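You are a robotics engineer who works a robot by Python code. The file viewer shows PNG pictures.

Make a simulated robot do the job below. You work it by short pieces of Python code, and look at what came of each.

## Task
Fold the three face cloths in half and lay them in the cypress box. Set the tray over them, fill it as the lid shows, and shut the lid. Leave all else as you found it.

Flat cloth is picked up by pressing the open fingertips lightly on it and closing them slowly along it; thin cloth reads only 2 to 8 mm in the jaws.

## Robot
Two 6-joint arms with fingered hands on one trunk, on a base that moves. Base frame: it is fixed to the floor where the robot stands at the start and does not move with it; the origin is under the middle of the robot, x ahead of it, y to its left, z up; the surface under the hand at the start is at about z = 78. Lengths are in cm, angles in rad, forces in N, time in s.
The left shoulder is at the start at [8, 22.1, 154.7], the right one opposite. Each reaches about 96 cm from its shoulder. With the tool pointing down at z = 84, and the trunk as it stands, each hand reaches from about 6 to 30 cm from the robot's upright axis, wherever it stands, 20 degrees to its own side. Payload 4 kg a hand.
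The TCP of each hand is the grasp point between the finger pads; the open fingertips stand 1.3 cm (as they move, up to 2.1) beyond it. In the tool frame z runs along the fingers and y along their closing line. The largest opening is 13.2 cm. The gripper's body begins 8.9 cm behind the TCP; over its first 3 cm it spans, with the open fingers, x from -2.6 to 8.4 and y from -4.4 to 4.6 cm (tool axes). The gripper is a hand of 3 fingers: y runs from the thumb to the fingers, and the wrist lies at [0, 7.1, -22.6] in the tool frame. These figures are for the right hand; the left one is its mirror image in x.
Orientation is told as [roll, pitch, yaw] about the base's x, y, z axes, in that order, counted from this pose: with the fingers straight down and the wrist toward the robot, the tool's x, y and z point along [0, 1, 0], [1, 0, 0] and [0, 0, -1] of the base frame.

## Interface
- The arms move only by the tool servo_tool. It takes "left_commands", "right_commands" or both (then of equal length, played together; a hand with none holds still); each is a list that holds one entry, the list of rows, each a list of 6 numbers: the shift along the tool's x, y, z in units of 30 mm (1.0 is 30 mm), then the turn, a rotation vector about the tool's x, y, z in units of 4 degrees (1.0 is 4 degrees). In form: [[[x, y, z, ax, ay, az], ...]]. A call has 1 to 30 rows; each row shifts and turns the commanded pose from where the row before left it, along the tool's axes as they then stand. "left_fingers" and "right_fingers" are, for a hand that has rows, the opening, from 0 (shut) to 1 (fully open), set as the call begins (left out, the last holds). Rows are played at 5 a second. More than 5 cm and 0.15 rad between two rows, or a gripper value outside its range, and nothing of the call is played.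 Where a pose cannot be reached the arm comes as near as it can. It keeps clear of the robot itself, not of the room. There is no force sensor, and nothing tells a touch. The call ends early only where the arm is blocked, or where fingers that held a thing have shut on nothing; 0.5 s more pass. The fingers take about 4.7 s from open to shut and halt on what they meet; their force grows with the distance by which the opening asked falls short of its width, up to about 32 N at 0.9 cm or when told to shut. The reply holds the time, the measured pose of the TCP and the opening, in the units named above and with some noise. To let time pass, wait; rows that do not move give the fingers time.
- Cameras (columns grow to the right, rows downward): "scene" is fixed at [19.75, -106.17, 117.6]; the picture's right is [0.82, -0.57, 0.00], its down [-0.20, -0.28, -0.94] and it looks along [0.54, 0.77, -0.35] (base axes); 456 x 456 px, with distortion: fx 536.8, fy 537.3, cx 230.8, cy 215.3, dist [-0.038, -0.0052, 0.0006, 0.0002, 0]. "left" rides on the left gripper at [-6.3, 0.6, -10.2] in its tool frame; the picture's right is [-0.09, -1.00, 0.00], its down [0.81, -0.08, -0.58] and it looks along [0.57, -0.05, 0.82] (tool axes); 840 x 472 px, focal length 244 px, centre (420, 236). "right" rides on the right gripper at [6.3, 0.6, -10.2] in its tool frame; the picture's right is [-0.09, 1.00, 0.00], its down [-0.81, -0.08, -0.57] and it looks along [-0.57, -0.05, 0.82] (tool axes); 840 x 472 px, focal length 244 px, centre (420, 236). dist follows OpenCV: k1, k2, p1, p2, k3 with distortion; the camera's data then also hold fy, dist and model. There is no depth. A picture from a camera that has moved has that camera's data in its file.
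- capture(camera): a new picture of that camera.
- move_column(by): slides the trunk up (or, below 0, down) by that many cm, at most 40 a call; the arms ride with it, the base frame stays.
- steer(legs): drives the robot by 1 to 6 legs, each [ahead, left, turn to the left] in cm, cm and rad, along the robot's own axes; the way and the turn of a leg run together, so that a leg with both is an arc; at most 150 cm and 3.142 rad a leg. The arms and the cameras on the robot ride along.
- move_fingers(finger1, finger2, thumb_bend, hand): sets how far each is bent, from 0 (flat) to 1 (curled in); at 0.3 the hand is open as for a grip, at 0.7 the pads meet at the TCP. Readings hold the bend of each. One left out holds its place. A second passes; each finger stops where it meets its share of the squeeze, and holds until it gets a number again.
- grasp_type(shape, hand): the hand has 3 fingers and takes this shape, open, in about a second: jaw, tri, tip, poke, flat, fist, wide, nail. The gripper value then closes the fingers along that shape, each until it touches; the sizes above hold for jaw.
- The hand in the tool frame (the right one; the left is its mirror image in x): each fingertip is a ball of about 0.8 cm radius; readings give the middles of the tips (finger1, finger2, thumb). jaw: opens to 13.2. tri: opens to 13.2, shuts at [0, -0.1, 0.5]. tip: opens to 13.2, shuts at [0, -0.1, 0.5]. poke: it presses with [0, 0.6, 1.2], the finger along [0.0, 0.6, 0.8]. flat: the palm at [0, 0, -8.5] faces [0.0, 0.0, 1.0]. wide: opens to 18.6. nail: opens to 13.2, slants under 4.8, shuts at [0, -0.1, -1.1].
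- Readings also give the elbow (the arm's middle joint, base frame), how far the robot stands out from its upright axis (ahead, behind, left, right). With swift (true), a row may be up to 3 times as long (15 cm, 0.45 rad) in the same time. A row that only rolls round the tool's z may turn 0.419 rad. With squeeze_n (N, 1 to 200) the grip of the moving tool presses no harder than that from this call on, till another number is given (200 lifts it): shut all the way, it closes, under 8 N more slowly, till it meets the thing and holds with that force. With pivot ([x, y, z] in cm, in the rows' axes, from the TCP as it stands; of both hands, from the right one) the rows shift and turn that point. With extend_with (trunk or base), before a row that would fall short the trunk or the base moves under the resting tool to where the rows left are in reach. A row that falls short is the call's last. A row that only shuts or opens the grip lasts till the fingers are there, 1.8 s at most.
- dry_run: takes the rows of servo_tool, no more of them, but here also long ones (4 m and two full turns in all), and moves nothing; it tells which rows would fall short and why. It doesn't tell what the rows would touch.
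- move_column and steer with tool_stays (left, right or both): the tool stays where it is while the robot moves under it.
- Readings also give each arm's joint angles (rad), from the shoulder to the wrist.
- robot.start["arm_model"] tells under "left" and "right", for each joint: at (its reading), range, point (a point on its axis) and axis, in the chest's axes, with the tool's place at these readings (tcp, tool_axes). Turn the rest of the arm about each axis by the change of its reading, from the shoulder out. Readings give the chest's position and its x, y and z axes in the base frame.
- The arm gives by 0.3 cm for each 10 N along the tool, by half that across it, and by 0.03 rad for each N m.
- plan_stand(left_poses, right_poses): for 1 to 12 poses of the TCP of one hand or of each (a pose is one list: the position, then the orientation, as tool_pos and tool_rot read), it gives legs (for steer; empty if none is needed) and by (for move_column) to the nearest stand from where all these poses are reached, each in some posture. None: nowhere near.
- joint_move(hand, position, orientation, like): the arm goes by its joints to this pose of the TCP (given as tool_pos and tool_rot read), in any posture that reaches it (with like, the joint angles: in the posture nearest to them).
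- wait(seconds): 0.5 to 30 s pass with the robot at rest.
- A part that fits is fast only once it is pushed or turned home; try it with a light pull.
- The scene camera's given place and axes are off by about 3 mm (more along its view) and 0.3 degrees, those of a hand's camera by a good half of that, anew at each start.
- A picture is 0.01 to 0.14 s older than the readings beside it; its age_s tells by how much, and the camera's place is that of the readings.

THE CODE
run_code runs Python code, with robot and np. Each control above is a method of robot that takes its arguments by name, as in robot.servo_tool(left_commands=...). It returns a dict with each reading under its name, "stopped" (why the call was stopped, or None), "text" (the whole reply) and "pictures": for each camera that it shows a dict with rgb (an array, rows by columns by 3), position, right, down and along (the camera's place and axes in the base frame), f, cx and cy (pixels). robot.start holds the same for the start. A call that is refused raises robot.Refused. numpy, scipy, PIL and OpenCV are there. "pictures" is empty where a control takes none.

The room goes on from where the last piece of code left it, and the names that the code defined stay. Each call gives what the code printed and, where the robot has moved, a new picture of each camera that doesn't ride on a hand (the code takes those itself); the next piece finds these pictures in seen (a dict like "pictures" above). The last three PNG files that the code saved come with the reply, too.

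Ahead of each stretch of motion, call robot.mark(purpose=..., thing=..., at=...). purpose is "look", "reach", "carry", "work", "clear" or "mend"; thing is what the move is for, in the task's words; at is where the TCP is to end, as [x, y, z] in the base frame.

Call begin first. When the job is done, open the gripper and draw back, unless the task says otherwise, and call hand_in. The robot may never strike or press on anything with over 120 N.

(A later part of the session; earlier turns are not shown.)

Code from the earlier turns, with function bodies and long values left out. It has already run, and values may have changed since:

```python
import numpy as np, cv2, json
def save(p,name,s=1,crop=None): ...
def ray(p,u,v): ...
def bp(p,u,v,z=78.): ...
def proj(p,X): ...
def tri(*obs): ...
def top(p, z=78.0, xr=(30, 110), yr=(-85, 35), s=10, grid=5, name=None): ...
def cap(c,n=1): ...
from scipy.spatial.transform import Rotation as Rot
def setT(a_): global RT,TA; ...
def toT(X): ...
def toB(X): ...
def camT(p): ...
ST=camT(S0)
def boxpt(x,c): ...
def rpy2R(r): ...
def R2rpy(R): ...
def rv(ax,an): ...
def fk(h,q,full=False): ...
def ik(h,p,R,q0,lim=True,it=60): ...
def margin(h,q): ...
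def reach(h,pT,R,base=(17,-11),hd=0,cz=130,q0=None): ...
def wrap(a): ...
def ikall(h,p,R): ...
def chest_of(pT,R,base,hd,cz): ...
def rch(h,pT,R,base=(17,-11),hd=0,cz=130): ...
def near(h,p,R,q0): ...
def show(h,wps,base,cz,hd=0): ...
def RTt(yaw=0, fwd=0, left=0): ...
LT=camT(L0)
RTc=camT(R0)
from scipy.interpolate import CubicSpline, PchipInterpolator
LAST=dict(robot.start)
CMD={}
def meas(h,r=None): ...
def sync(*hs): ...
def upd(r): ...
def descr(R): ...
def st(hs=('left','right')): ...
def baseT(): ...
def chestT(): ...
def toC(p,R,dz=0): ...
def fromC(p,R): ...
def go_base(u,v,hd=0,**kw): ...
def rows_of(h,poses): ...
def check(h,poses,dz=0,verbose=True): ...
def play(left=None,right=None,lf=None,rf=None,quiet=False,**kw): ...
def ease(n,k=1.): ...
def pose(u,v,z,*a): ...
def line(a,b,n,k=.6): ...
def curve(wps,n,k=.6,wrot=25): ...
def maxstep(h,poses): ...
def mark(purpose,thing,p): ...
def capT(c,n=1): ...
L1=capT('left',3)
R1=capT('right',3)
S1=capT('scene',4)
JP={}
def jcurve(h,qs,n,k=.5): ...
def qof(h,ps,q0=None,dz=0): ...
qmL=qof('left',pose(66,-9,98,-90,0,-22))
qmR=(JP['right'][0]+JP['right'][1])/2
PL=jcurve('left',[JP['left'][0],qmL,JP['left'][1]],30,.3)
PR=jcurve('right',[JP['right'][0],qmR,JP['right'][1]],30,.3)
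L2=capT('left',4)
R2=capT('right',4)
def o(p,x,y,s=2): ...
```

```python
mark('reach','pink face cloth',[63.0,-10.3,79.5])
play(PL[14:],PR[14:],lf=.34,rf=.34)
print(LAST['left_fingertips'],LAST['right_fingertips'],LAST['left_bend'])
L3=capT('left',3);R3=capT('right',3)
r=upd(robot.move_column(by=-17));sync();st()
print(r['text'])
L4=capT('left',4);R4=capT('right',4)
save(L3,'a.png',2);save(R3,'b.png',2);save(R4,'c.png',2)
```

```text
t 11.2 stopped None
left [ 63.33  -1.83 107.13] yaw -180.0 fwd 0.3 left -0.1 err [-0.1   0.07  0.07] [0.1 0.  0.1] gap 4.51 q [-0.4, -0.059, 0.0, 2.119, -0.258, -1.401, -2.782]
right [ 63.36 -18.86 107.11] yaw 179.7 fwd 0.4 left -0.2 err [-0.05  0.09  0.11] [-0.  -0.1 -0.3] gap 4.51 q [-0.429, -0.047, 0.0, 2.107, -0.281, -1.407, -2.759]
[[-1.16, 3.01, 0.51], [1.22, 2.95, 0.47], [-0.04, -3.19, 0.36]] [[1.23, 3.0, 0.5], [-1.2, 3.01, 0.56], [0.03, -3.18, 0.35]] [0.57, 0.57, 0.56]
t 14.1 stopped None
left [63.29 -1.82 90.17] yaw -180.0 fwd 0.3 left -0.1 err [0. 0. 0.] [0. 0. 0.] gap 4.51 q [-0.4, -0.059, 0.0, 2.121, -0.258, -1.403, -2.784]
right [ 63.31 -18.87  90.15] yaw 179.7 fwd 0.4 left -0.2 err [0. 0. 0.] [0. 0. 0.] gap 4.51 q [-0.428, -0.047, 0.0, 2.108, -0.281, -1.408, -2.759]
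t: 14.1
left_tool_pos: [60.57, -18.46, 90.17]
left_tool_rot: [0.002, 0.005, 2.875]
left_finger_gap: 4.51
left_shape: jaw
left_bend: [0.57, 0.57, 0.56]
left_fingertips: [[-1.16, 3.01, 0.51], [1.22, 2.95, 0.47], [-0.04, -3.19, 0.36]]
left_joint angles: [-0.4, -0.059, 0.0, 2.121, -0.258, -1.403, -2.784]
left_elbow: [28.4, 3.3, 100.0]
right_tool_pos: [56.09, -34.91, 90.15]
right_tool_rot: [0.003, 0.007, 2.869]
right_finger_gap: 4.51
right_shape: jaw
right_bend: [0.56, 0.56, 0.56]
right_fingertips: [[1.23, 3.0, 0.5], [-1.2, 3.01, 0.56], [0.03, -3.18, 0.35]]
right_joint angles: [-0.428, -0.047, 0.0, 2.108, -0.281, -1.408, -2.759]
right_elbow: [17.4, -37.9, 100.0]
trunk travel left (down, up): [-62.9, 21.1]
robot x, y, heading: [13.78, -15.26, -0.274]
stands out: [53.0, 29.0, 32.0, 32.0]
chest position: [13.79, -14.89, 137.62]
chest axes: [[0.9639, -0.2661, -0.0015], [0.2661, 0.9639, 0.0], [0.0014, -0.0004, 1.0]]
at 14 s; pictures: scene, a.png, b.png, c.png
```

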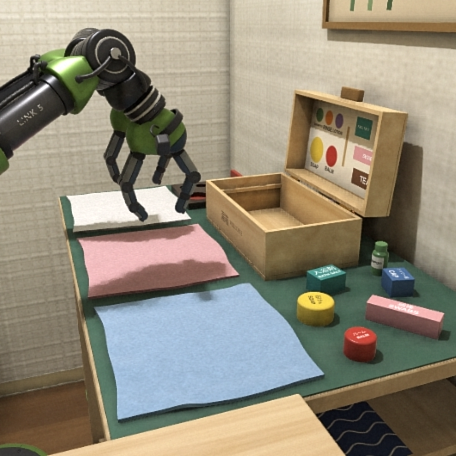

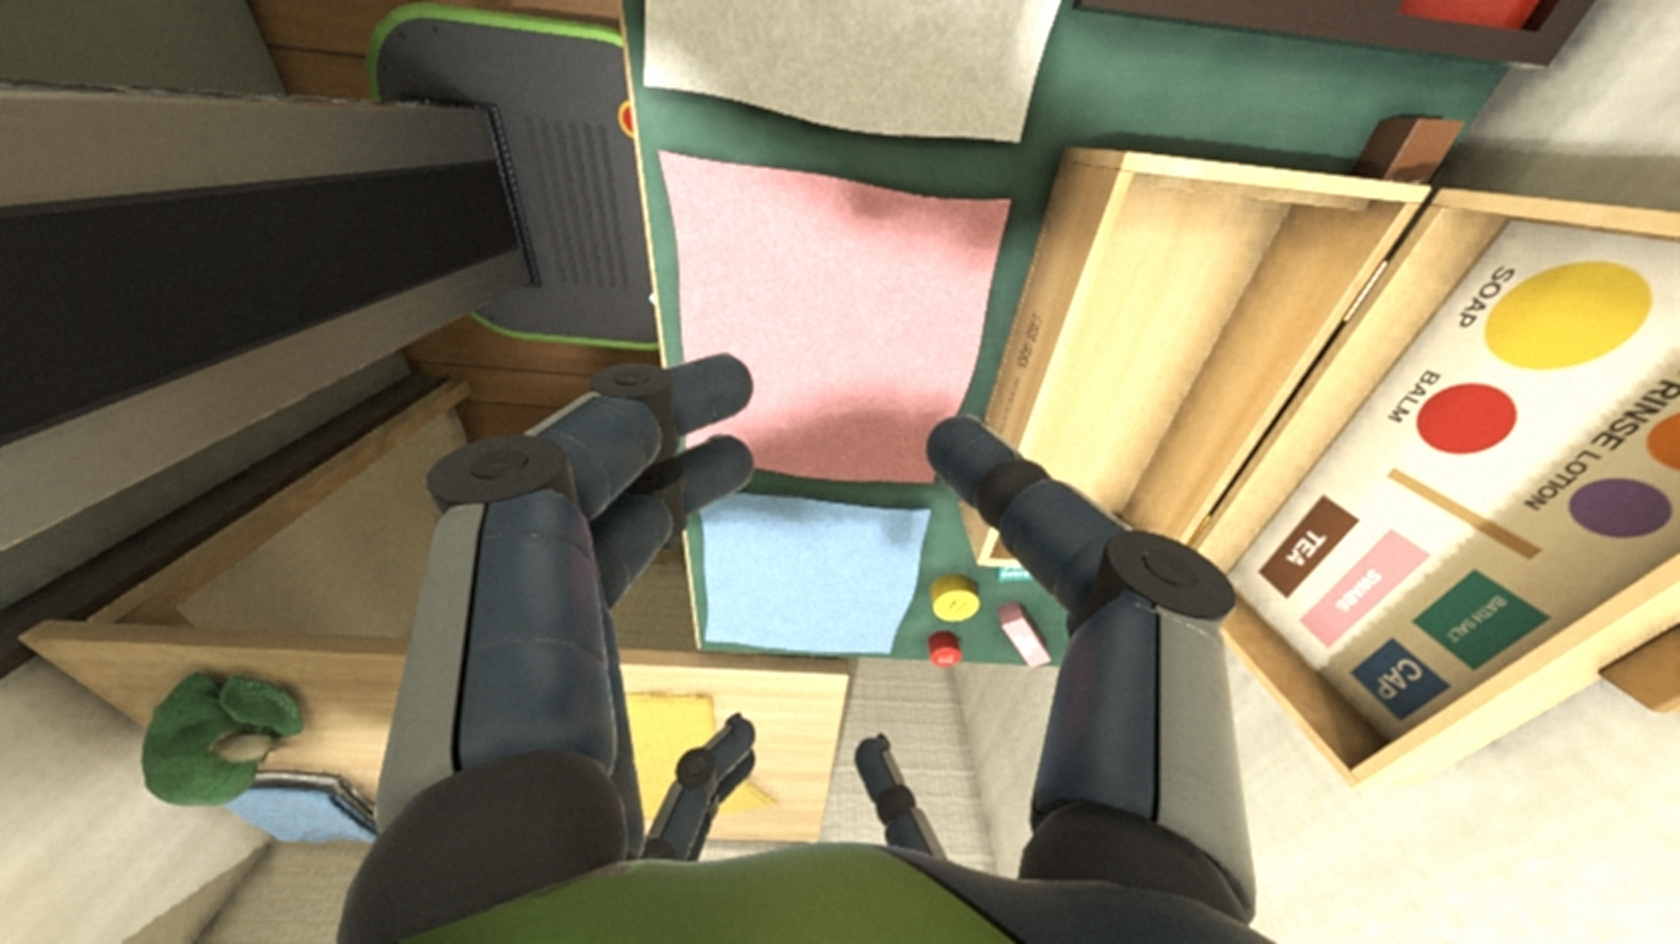

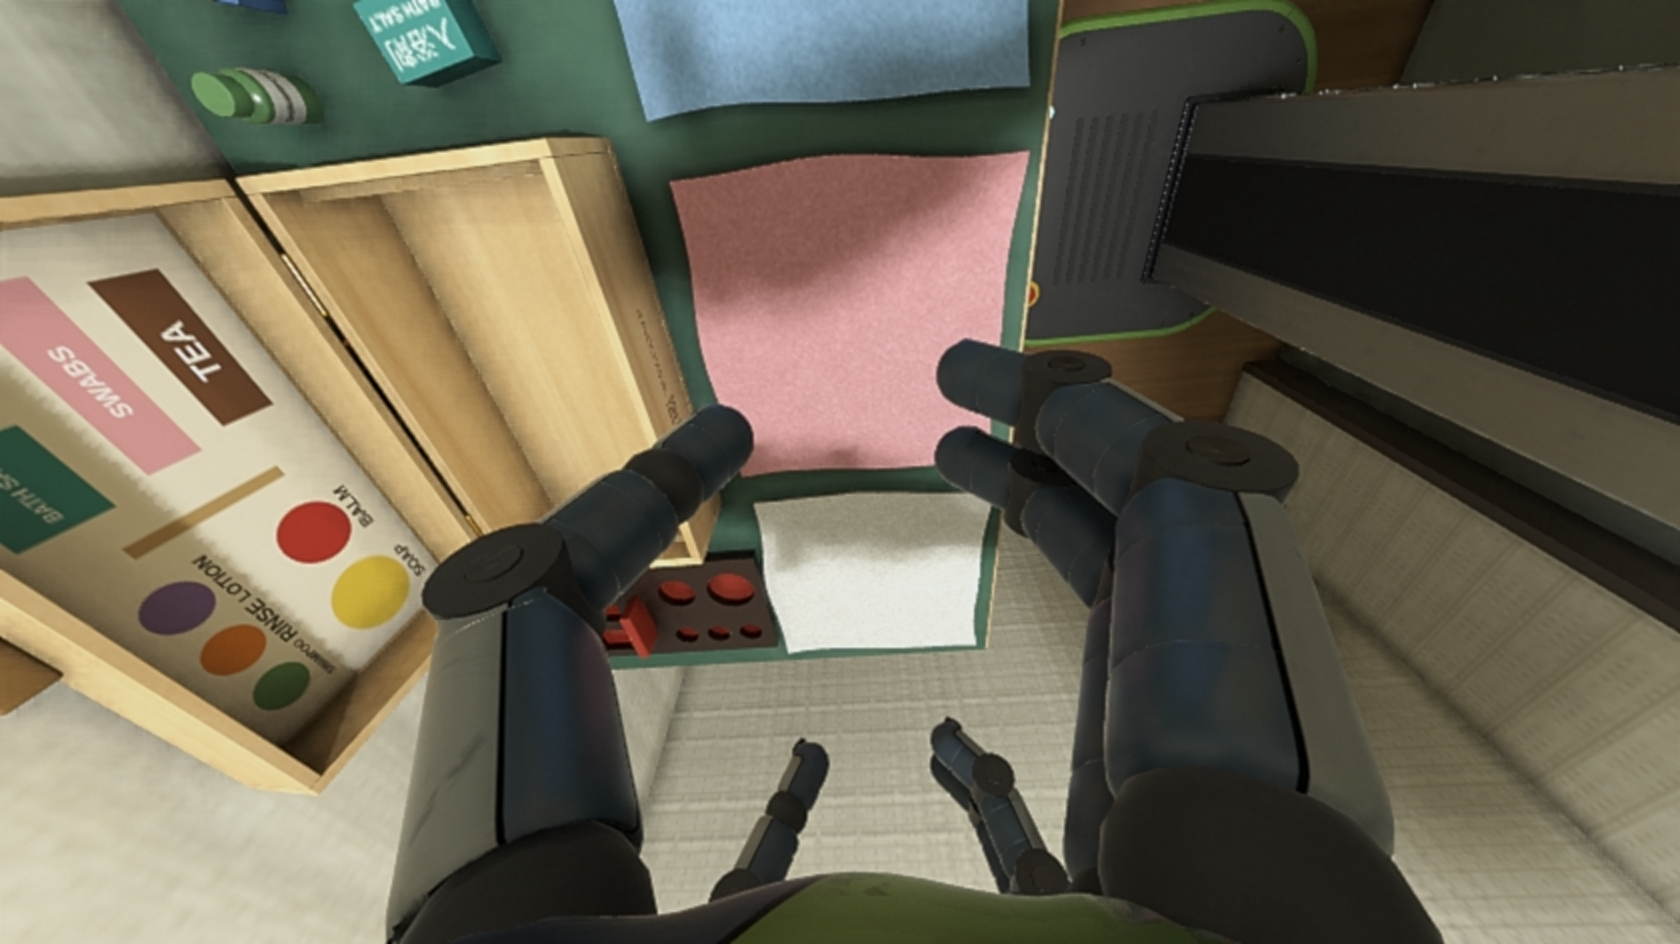

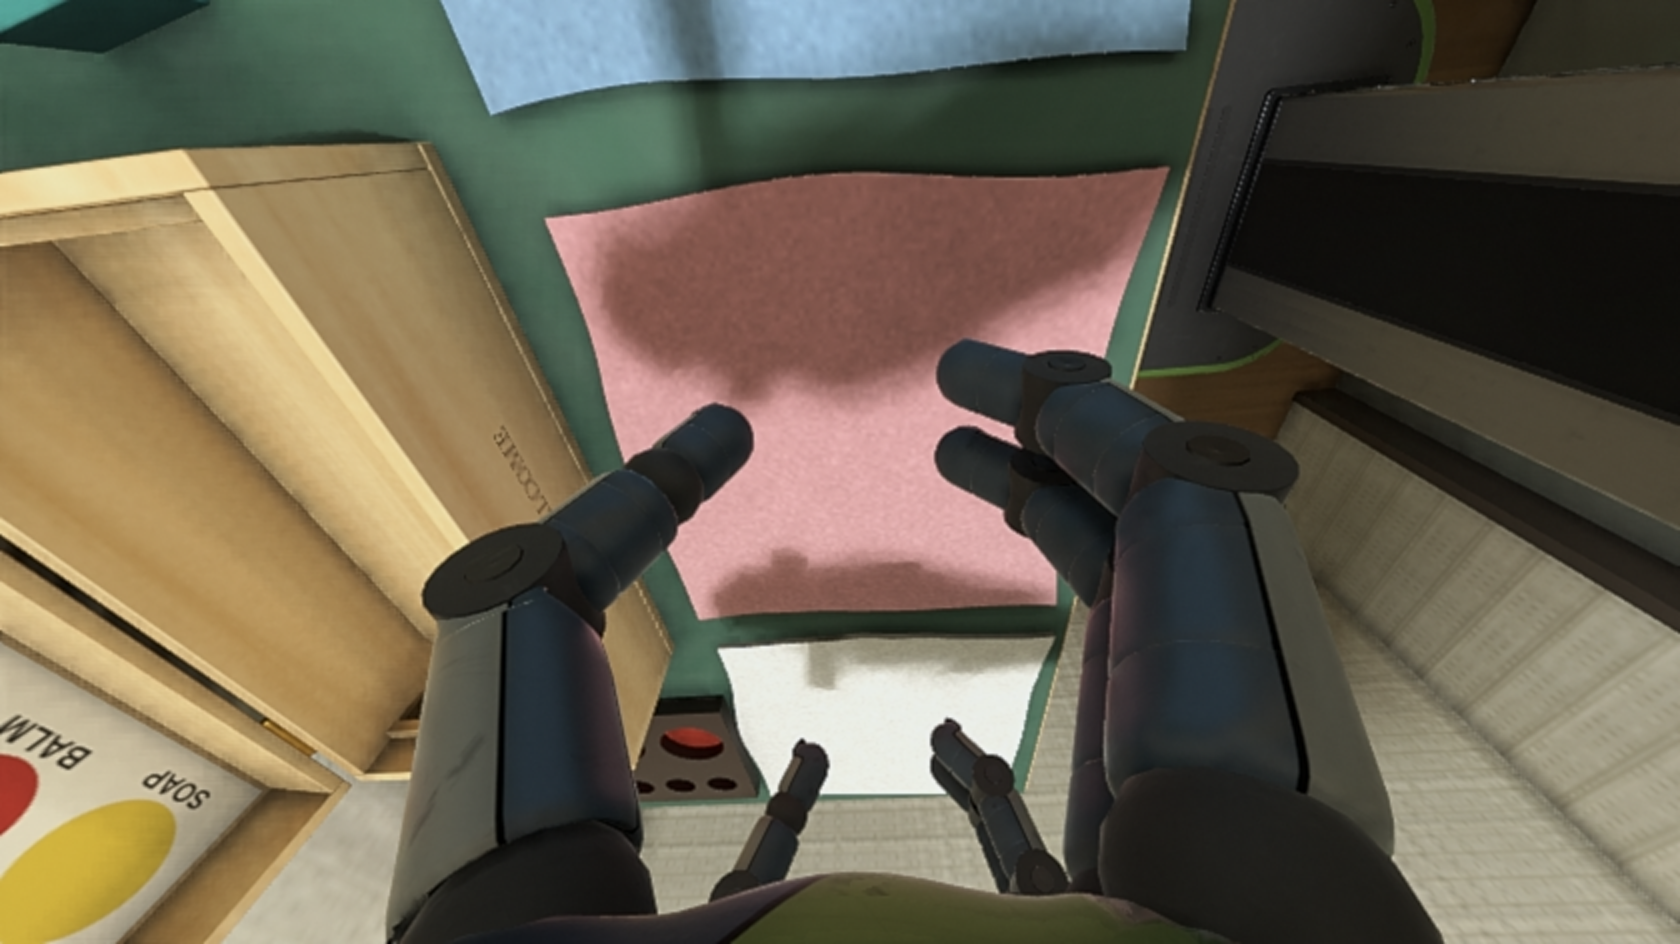

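```python
S4=capT('scene',8)
save(L4,'a.png',2);save(L3,'b.png',6,(640,0,840,180));save(S4,'c.png',16,(285,165,370,225))
print('pink FR',tri(o(L1,599,91),o(R3,671,182),o(R4,546,218)))
print('pink NR',tri(o(L1,1236,185),o(R3,1029,151),o(R4,1169,167)))
print('pink FL',tri(o(L1,666,574),o(L3,1010,199),o(R4,699,619),o(R3,742,477)))
print('pink NL',tri(o(L1,1029,602),o(L3,659,151),o(R4,1056,603)))
print('tea',bp(L3,1464/2,122/2,81),bp(L3,1415/2,117/2,81),bp(L3,1381/2,121/2,78))
```

```text
pink FR (array([ 75.08, -23.33,  77.98]), array([0.22, 0.15, 0.12]))
pink NR (array([ 50.17, -22.66,  77.59]), array([0.27, 0.2 , 0.22]))
pink FL (array([75.24,  1.51, 78.51]), array([0.12, 0.13, 0.04, 0.03]))
pink NL (array([51.03,  2.12, 78.41]), array([0.2 , 0.03, 0.18]))
tea [100.72260469   8.24654609  81.        ] [97.54458058  8.19789748 81.        ] [98.34725431  8.09941722 78.        ]
at 14 s; pictures: a.png, b.png, c.png
```

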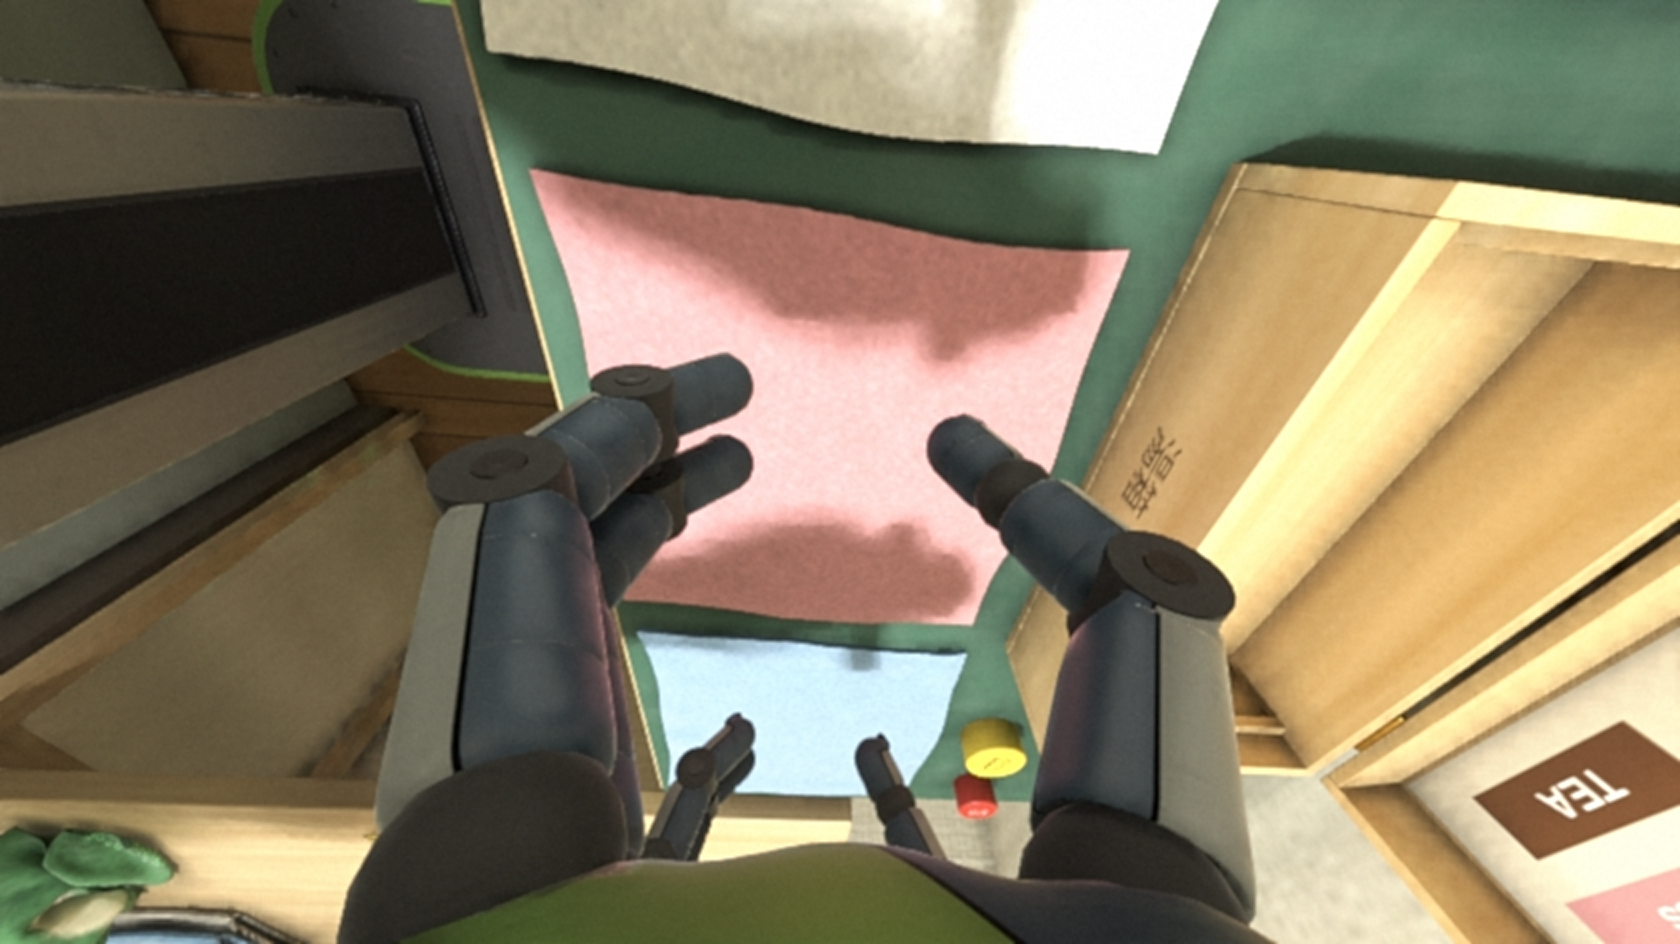

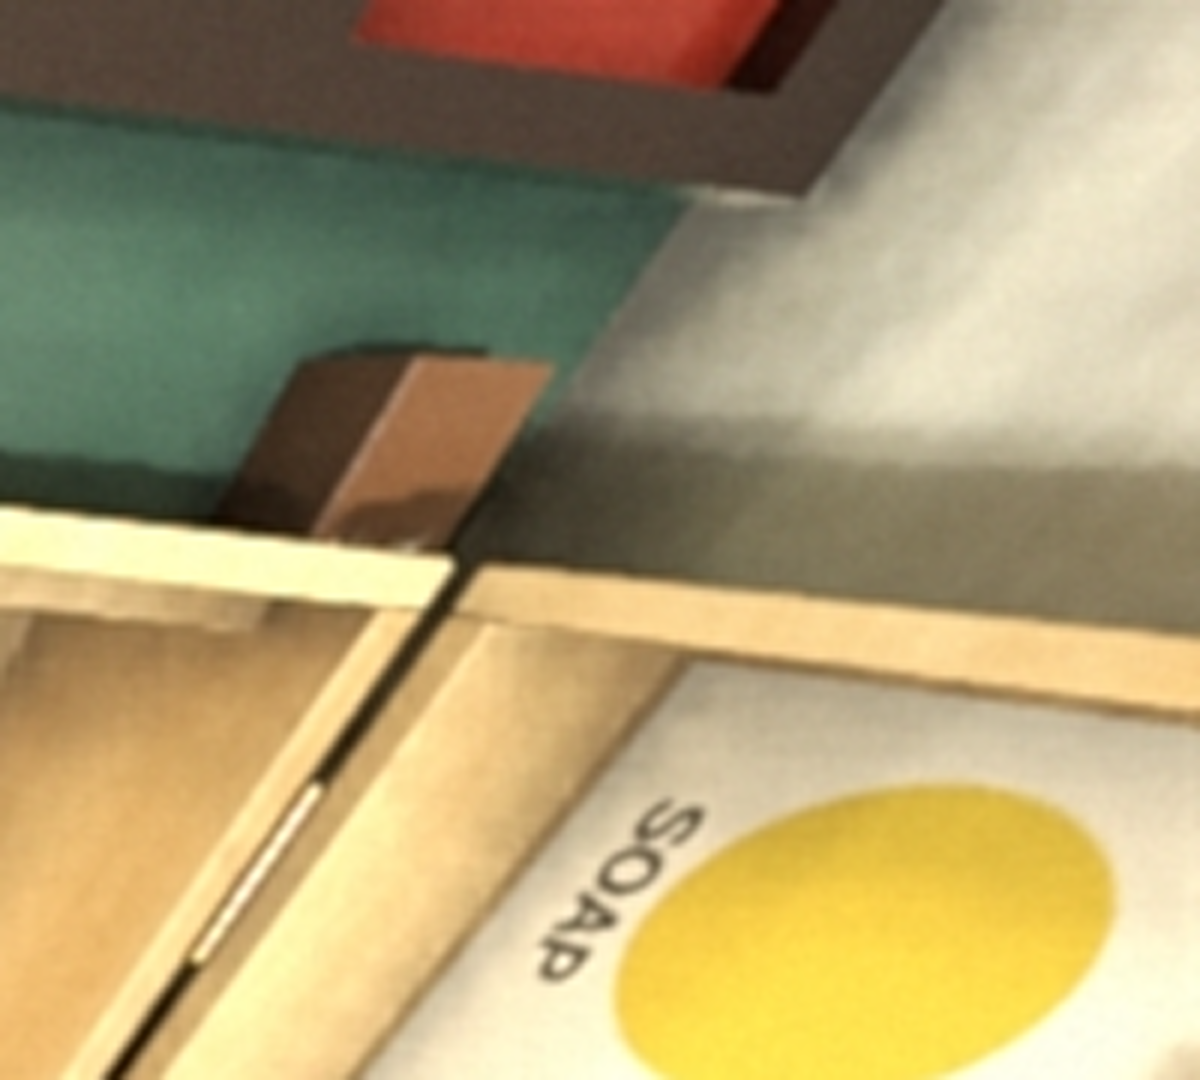

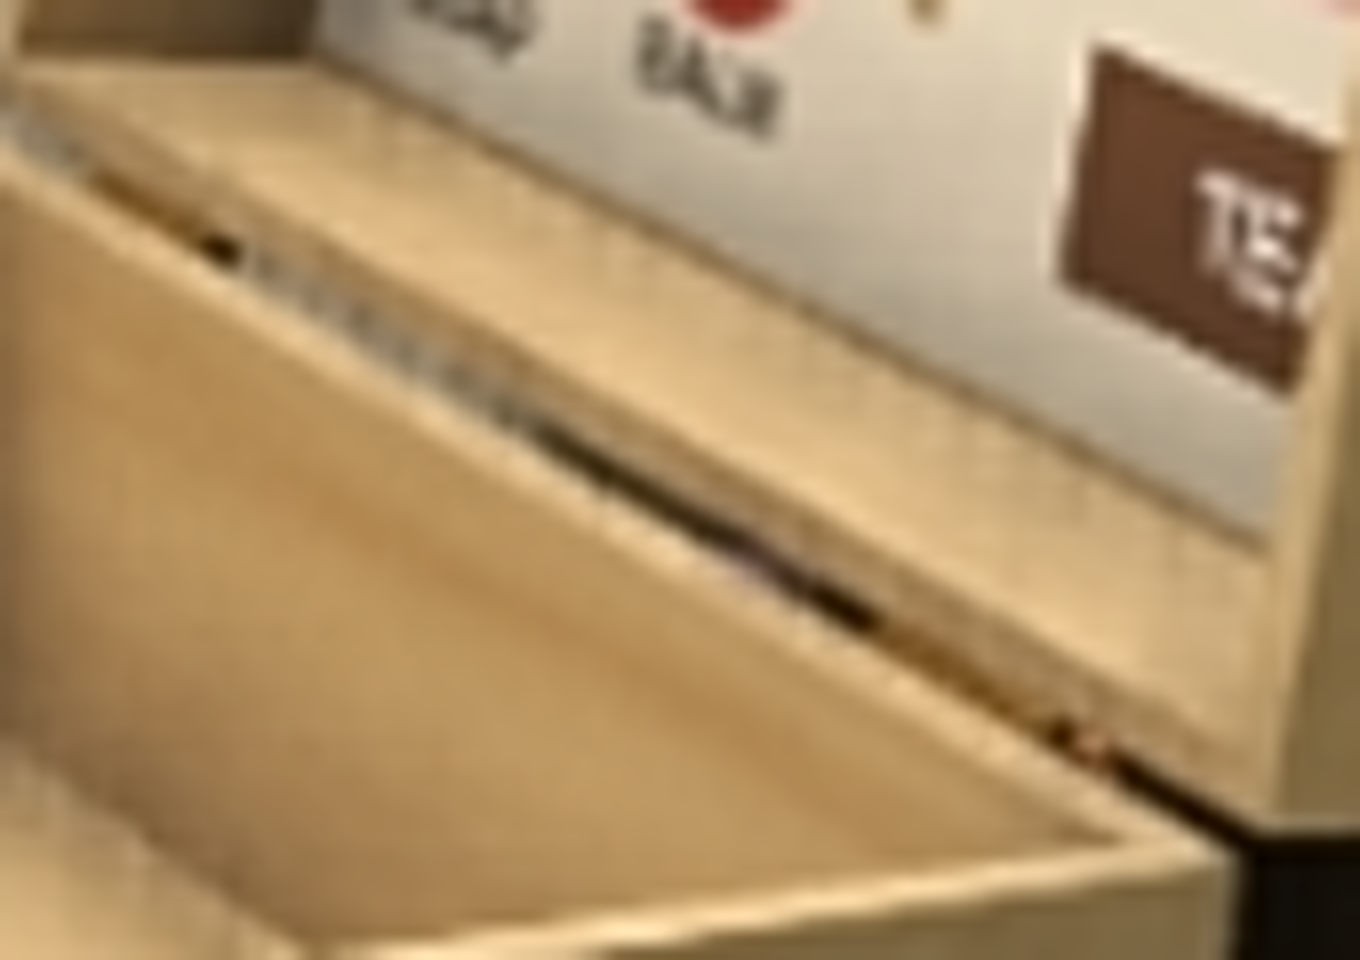

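```python
for px in [(331.9-.5,200.3-.5),(353.1-.5,211.4-.5)]:
    print([bp(S4,*px,z).round(1) for z in (84,83,82)])
print('wall foot',bp(R2,380/2,503/2,0),bp(R2,500/2,462/2,0),bp(R1,1090/2,300/2,0))
UC,VC,HS=63.0,-10.6,8.3
mark('reach','pink face cloth',[UC,VC,79.5])
def both(u,z,fwd=0,vc=None,hs=None,yl=180,yr=180):
    vc=VC if vc is None else vc;hs=HS if hs is None else hs
    return pose(u,vc+hs,z,yl,fwd),pose(u,vc-hs,z,yr,fwd)
gl,gr=both(UC,79.55)
play(line(CMD['left'],gl,10,1),line(CMD['right'],gr,10,1))
print(LAST['left_fingertips'],LAST['right_fingertips'])
L5=capT('left',2);R5=capT('right',2);S5=capT('scene',4)
save(L5,'a.png',2);save(R5,'b.png',2);save(S5,'c.png',5,(50,130,280,320))
```

```text
[array([99.5, -9.5, 84. ]), array([101.1,  -6.9,  83. ]), array([102.6,  -4.3,  82. ])]
[array([100. , -16.6,  84. ]), array([101.6, -14.2,  83. ]), array([103.1, -11.8,  82. ])]
wall foot [ 106.93327353 -117.58283417    0.        ] [107.04599364 -93.46374902   0.        ] [109.23752563 -93.93338303   0.        ]
t 16.6 stopped None
left [63.03 -2.28 79.7 ] yaw -180.0 fwd 0.2 left 0.0 err [0.03 0.02 0.15] [ 0.  -0.2  0. ] gap 4.54 q [-0.415, -0.12, 0.0, 1.869, -0.295, -1.108, -2.681]
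right [ 63.06 -18.91  79.69] yaw -179.7 fwd -0.2 left -0.0 err [ 0.06 -0.01  0.14] [-0.   0.2  0.3] gap 4.54 q [-0.424, -0.11, 0.0, 1.861, -0.293, -1.117, -2.683]
[[-1.16, 3.01, 0.51], [1.22, 2.95, 0.47], [-0.04, -3.19, 0.36]] [[1.23, 3.0, 0.5], [-1.2, 3.01, 0.56], [0.03, -3.18, 0.35]]
at 17 s; pictures: scene, a.png, b.png, c.png
```

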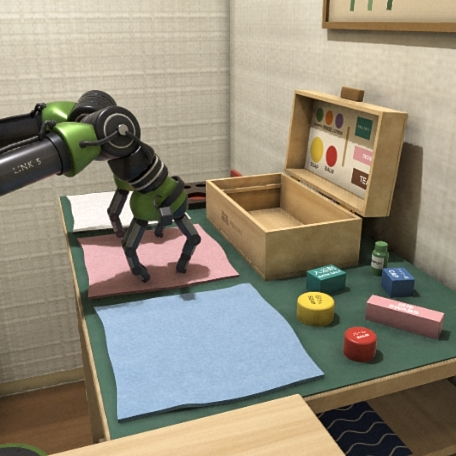

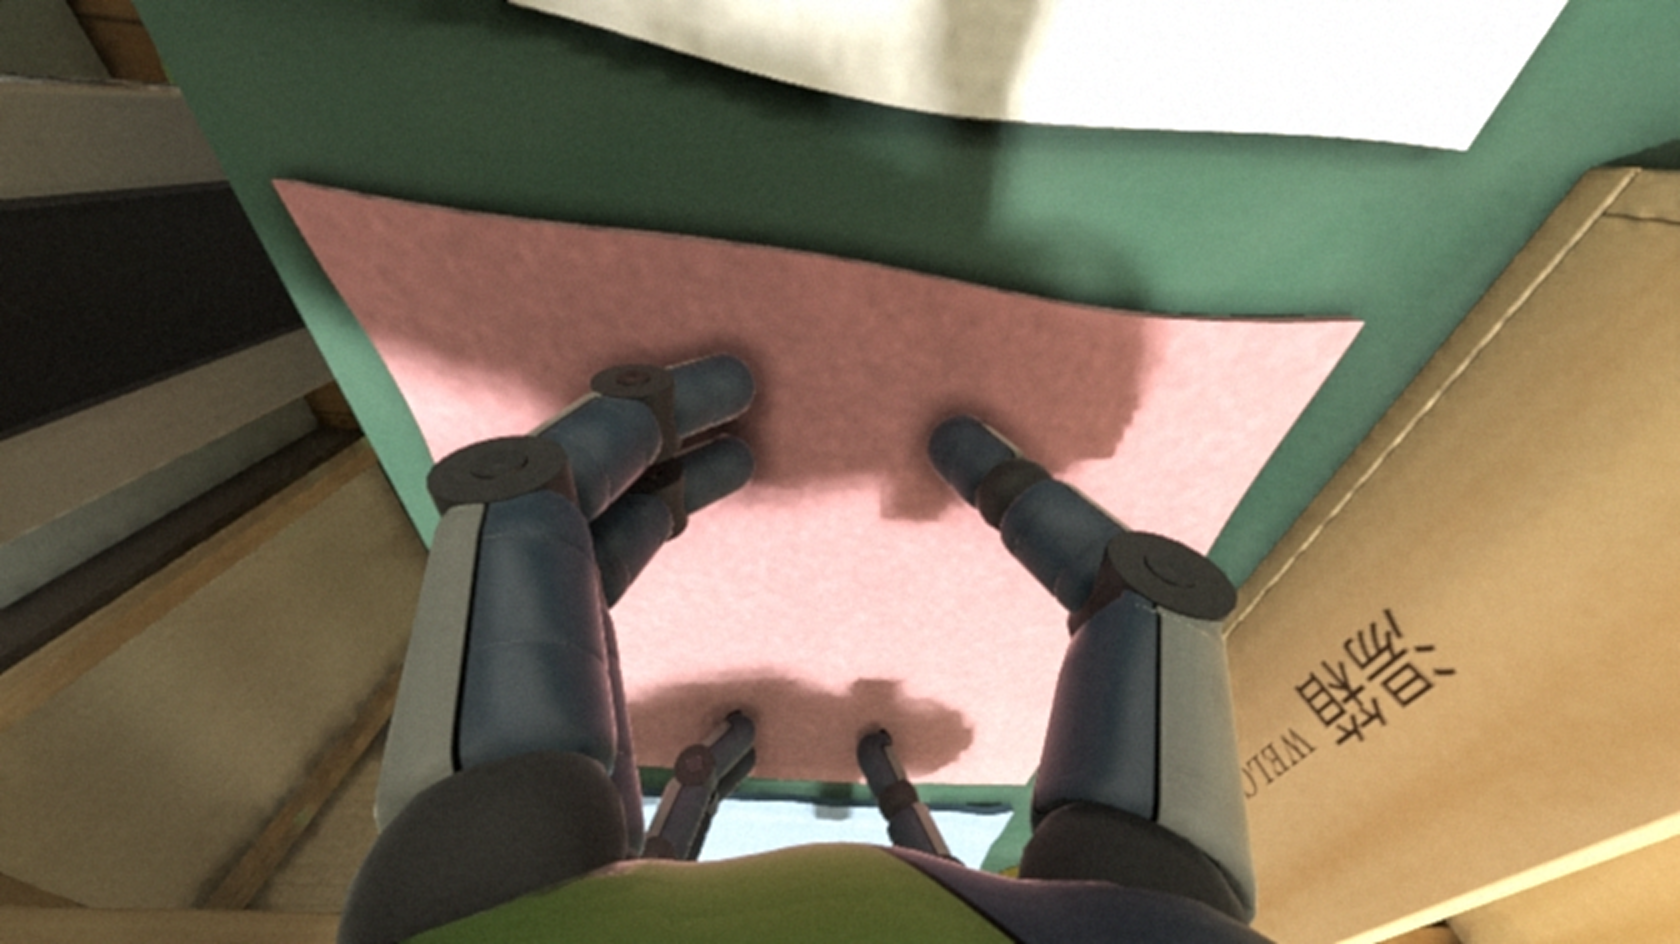

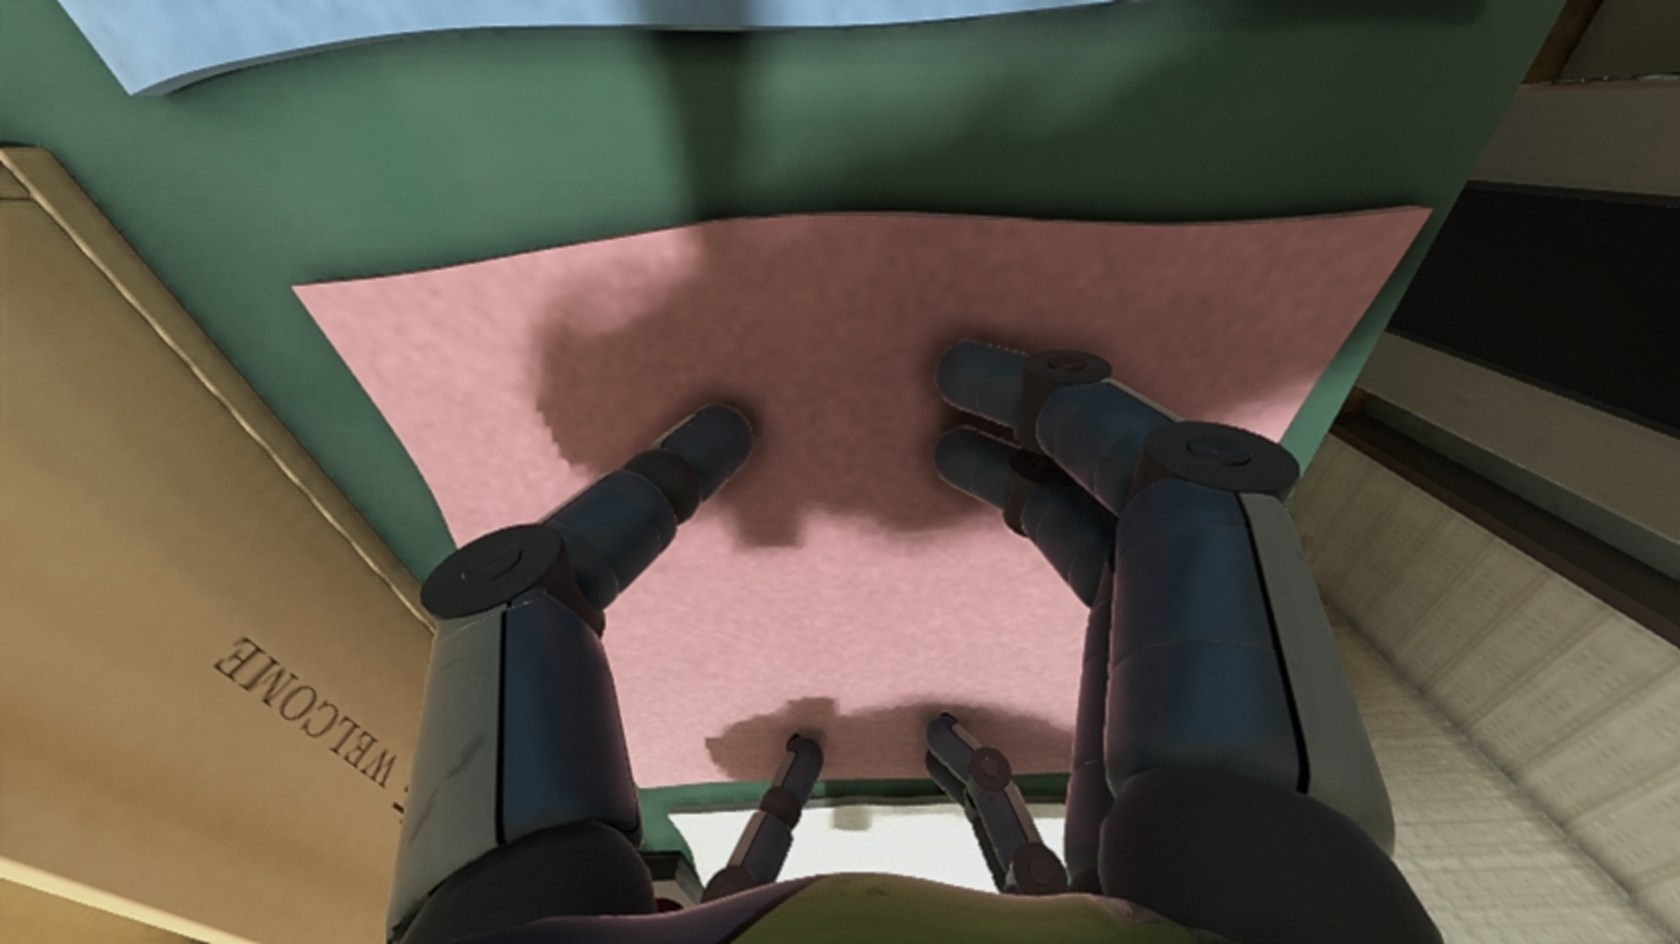

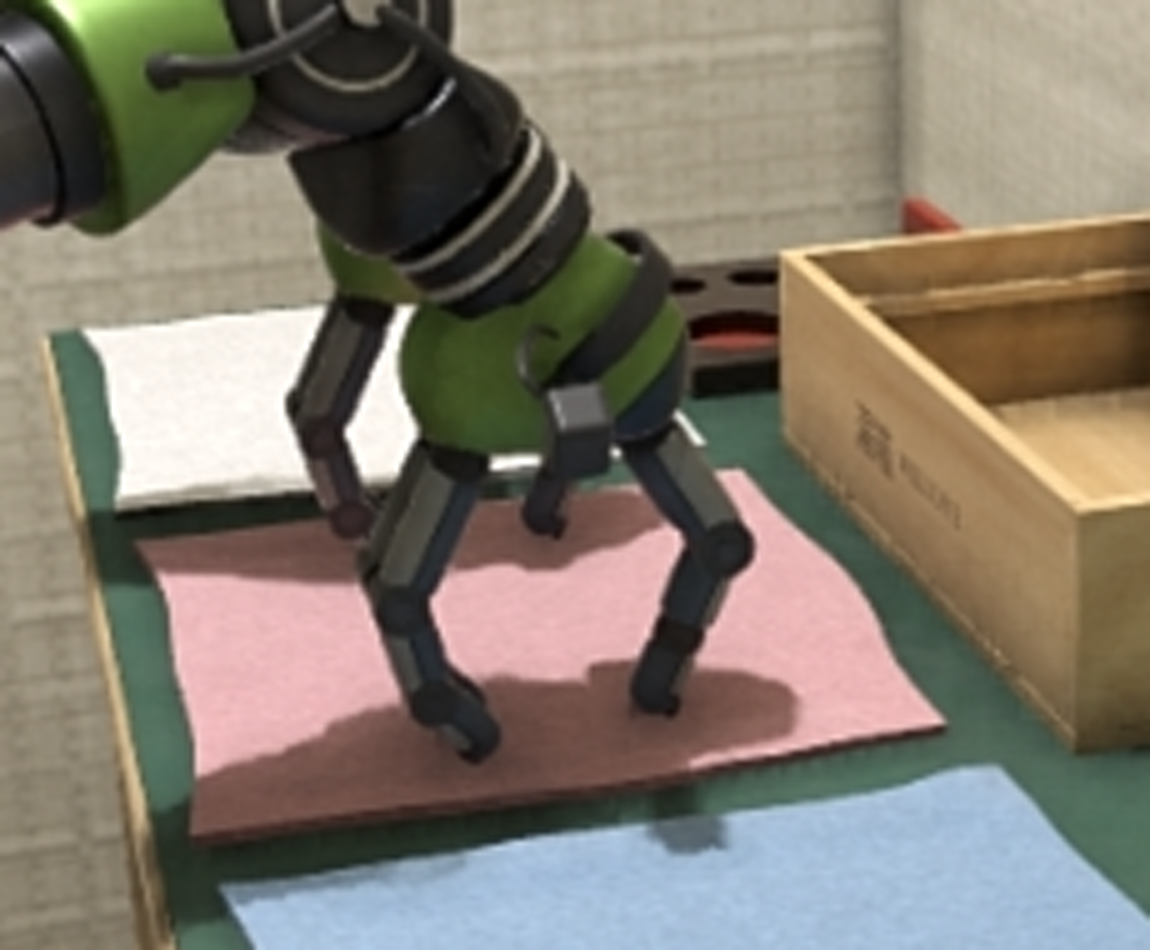

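```python
gl,gr=both(UC,79.33)
play(line(CMD['left'],gl,2,0),line(CMD['right'],gr,2,0))
print(LAST['left_fingertips'],LAST['right_fingertips'])
```

```text
t 17.7 stopped None
left [63.09 -2.27 79.7 ] yaw -180.0 fwd 0.3 left -0.1 err [0.09 0.03 0.37] [-0.1 -0.3  0. ] gap 4.32 q [-0.414, -0.119, 0.0, 1.868, -0.295, -1.105, -2.681]
right [ 63.09 -18.91  79.64] yaw -179.7 fwd -0.2 left -0.0 err [ 0.09 -0.01  0.31] [-0.   0.2  0.3] gap 4.58 q [-0.422, -0.108, 0.0, 1.857, -0.291, -1.114, -2.683]
[[-1.16, 3.01, 0.51], [1.22, 2.95, 0.47], [-0.02, -3.07, 0.53]] [[1.23, 3.0, 0.5], [-1.2, 3.01, 0.56], [0.03, -3.18, 0.35]]
at 18 s; pictures: scene
```

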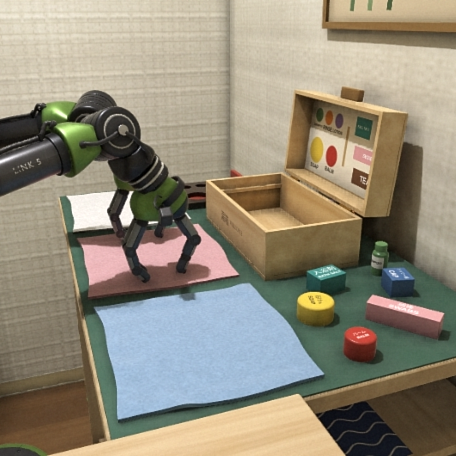

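```python
mark('work','pink face cloth (fold)',[UC,VC,79.4])
gl,gr=both(UC,79.42)
play(line(CMD['left'],gl,2,0)+[gl]*8,line(CMD['right'],gr,2,0)+[gr]*8,lf=0,rf=0)
print(LAST['left_fingertips'],LAST['right_fingertips'])
L5=capT('left',2);R5=capT('right',2);S5=capT('scene',4)
save(L5,'a.png',2);save(R5,'b.png',2);save(S5,'c.png',5,(50,130,280,320))
```

```text
t 21.8 stopped None
left [62.89 -2.32 79.49] yaw -180.0 fwd -0.1 left -0.1 err [-0.11 -0.02  0.07] [-0.1  0.1  0. ] gap 1.39 q [-0.415, -0.119, 0.0, 1.862, -0.293, -1.108, -2.679]
right [ 62.94 -18.87  79.53] yaw -179.7 fwd -0.1 left 0.1 err [-0.06  0.03  0.11] [0.1 0.1 0.3] gap 1.32 q [-0.424, -0.112, 0.0, 1.857, -0.293, -1.108, -2.681]
[[-1.21, 2.16, 0.33], [1.26, 2.21, 0.29], [0.08, 0.4, -0.07]] [[1.16, 0.98, 0.25], [-1.17, 1.13, 0.26], [0.04, -0.5, -0.13]]
at 22 s; pictures: scene, a.png, b.png, c.png
```

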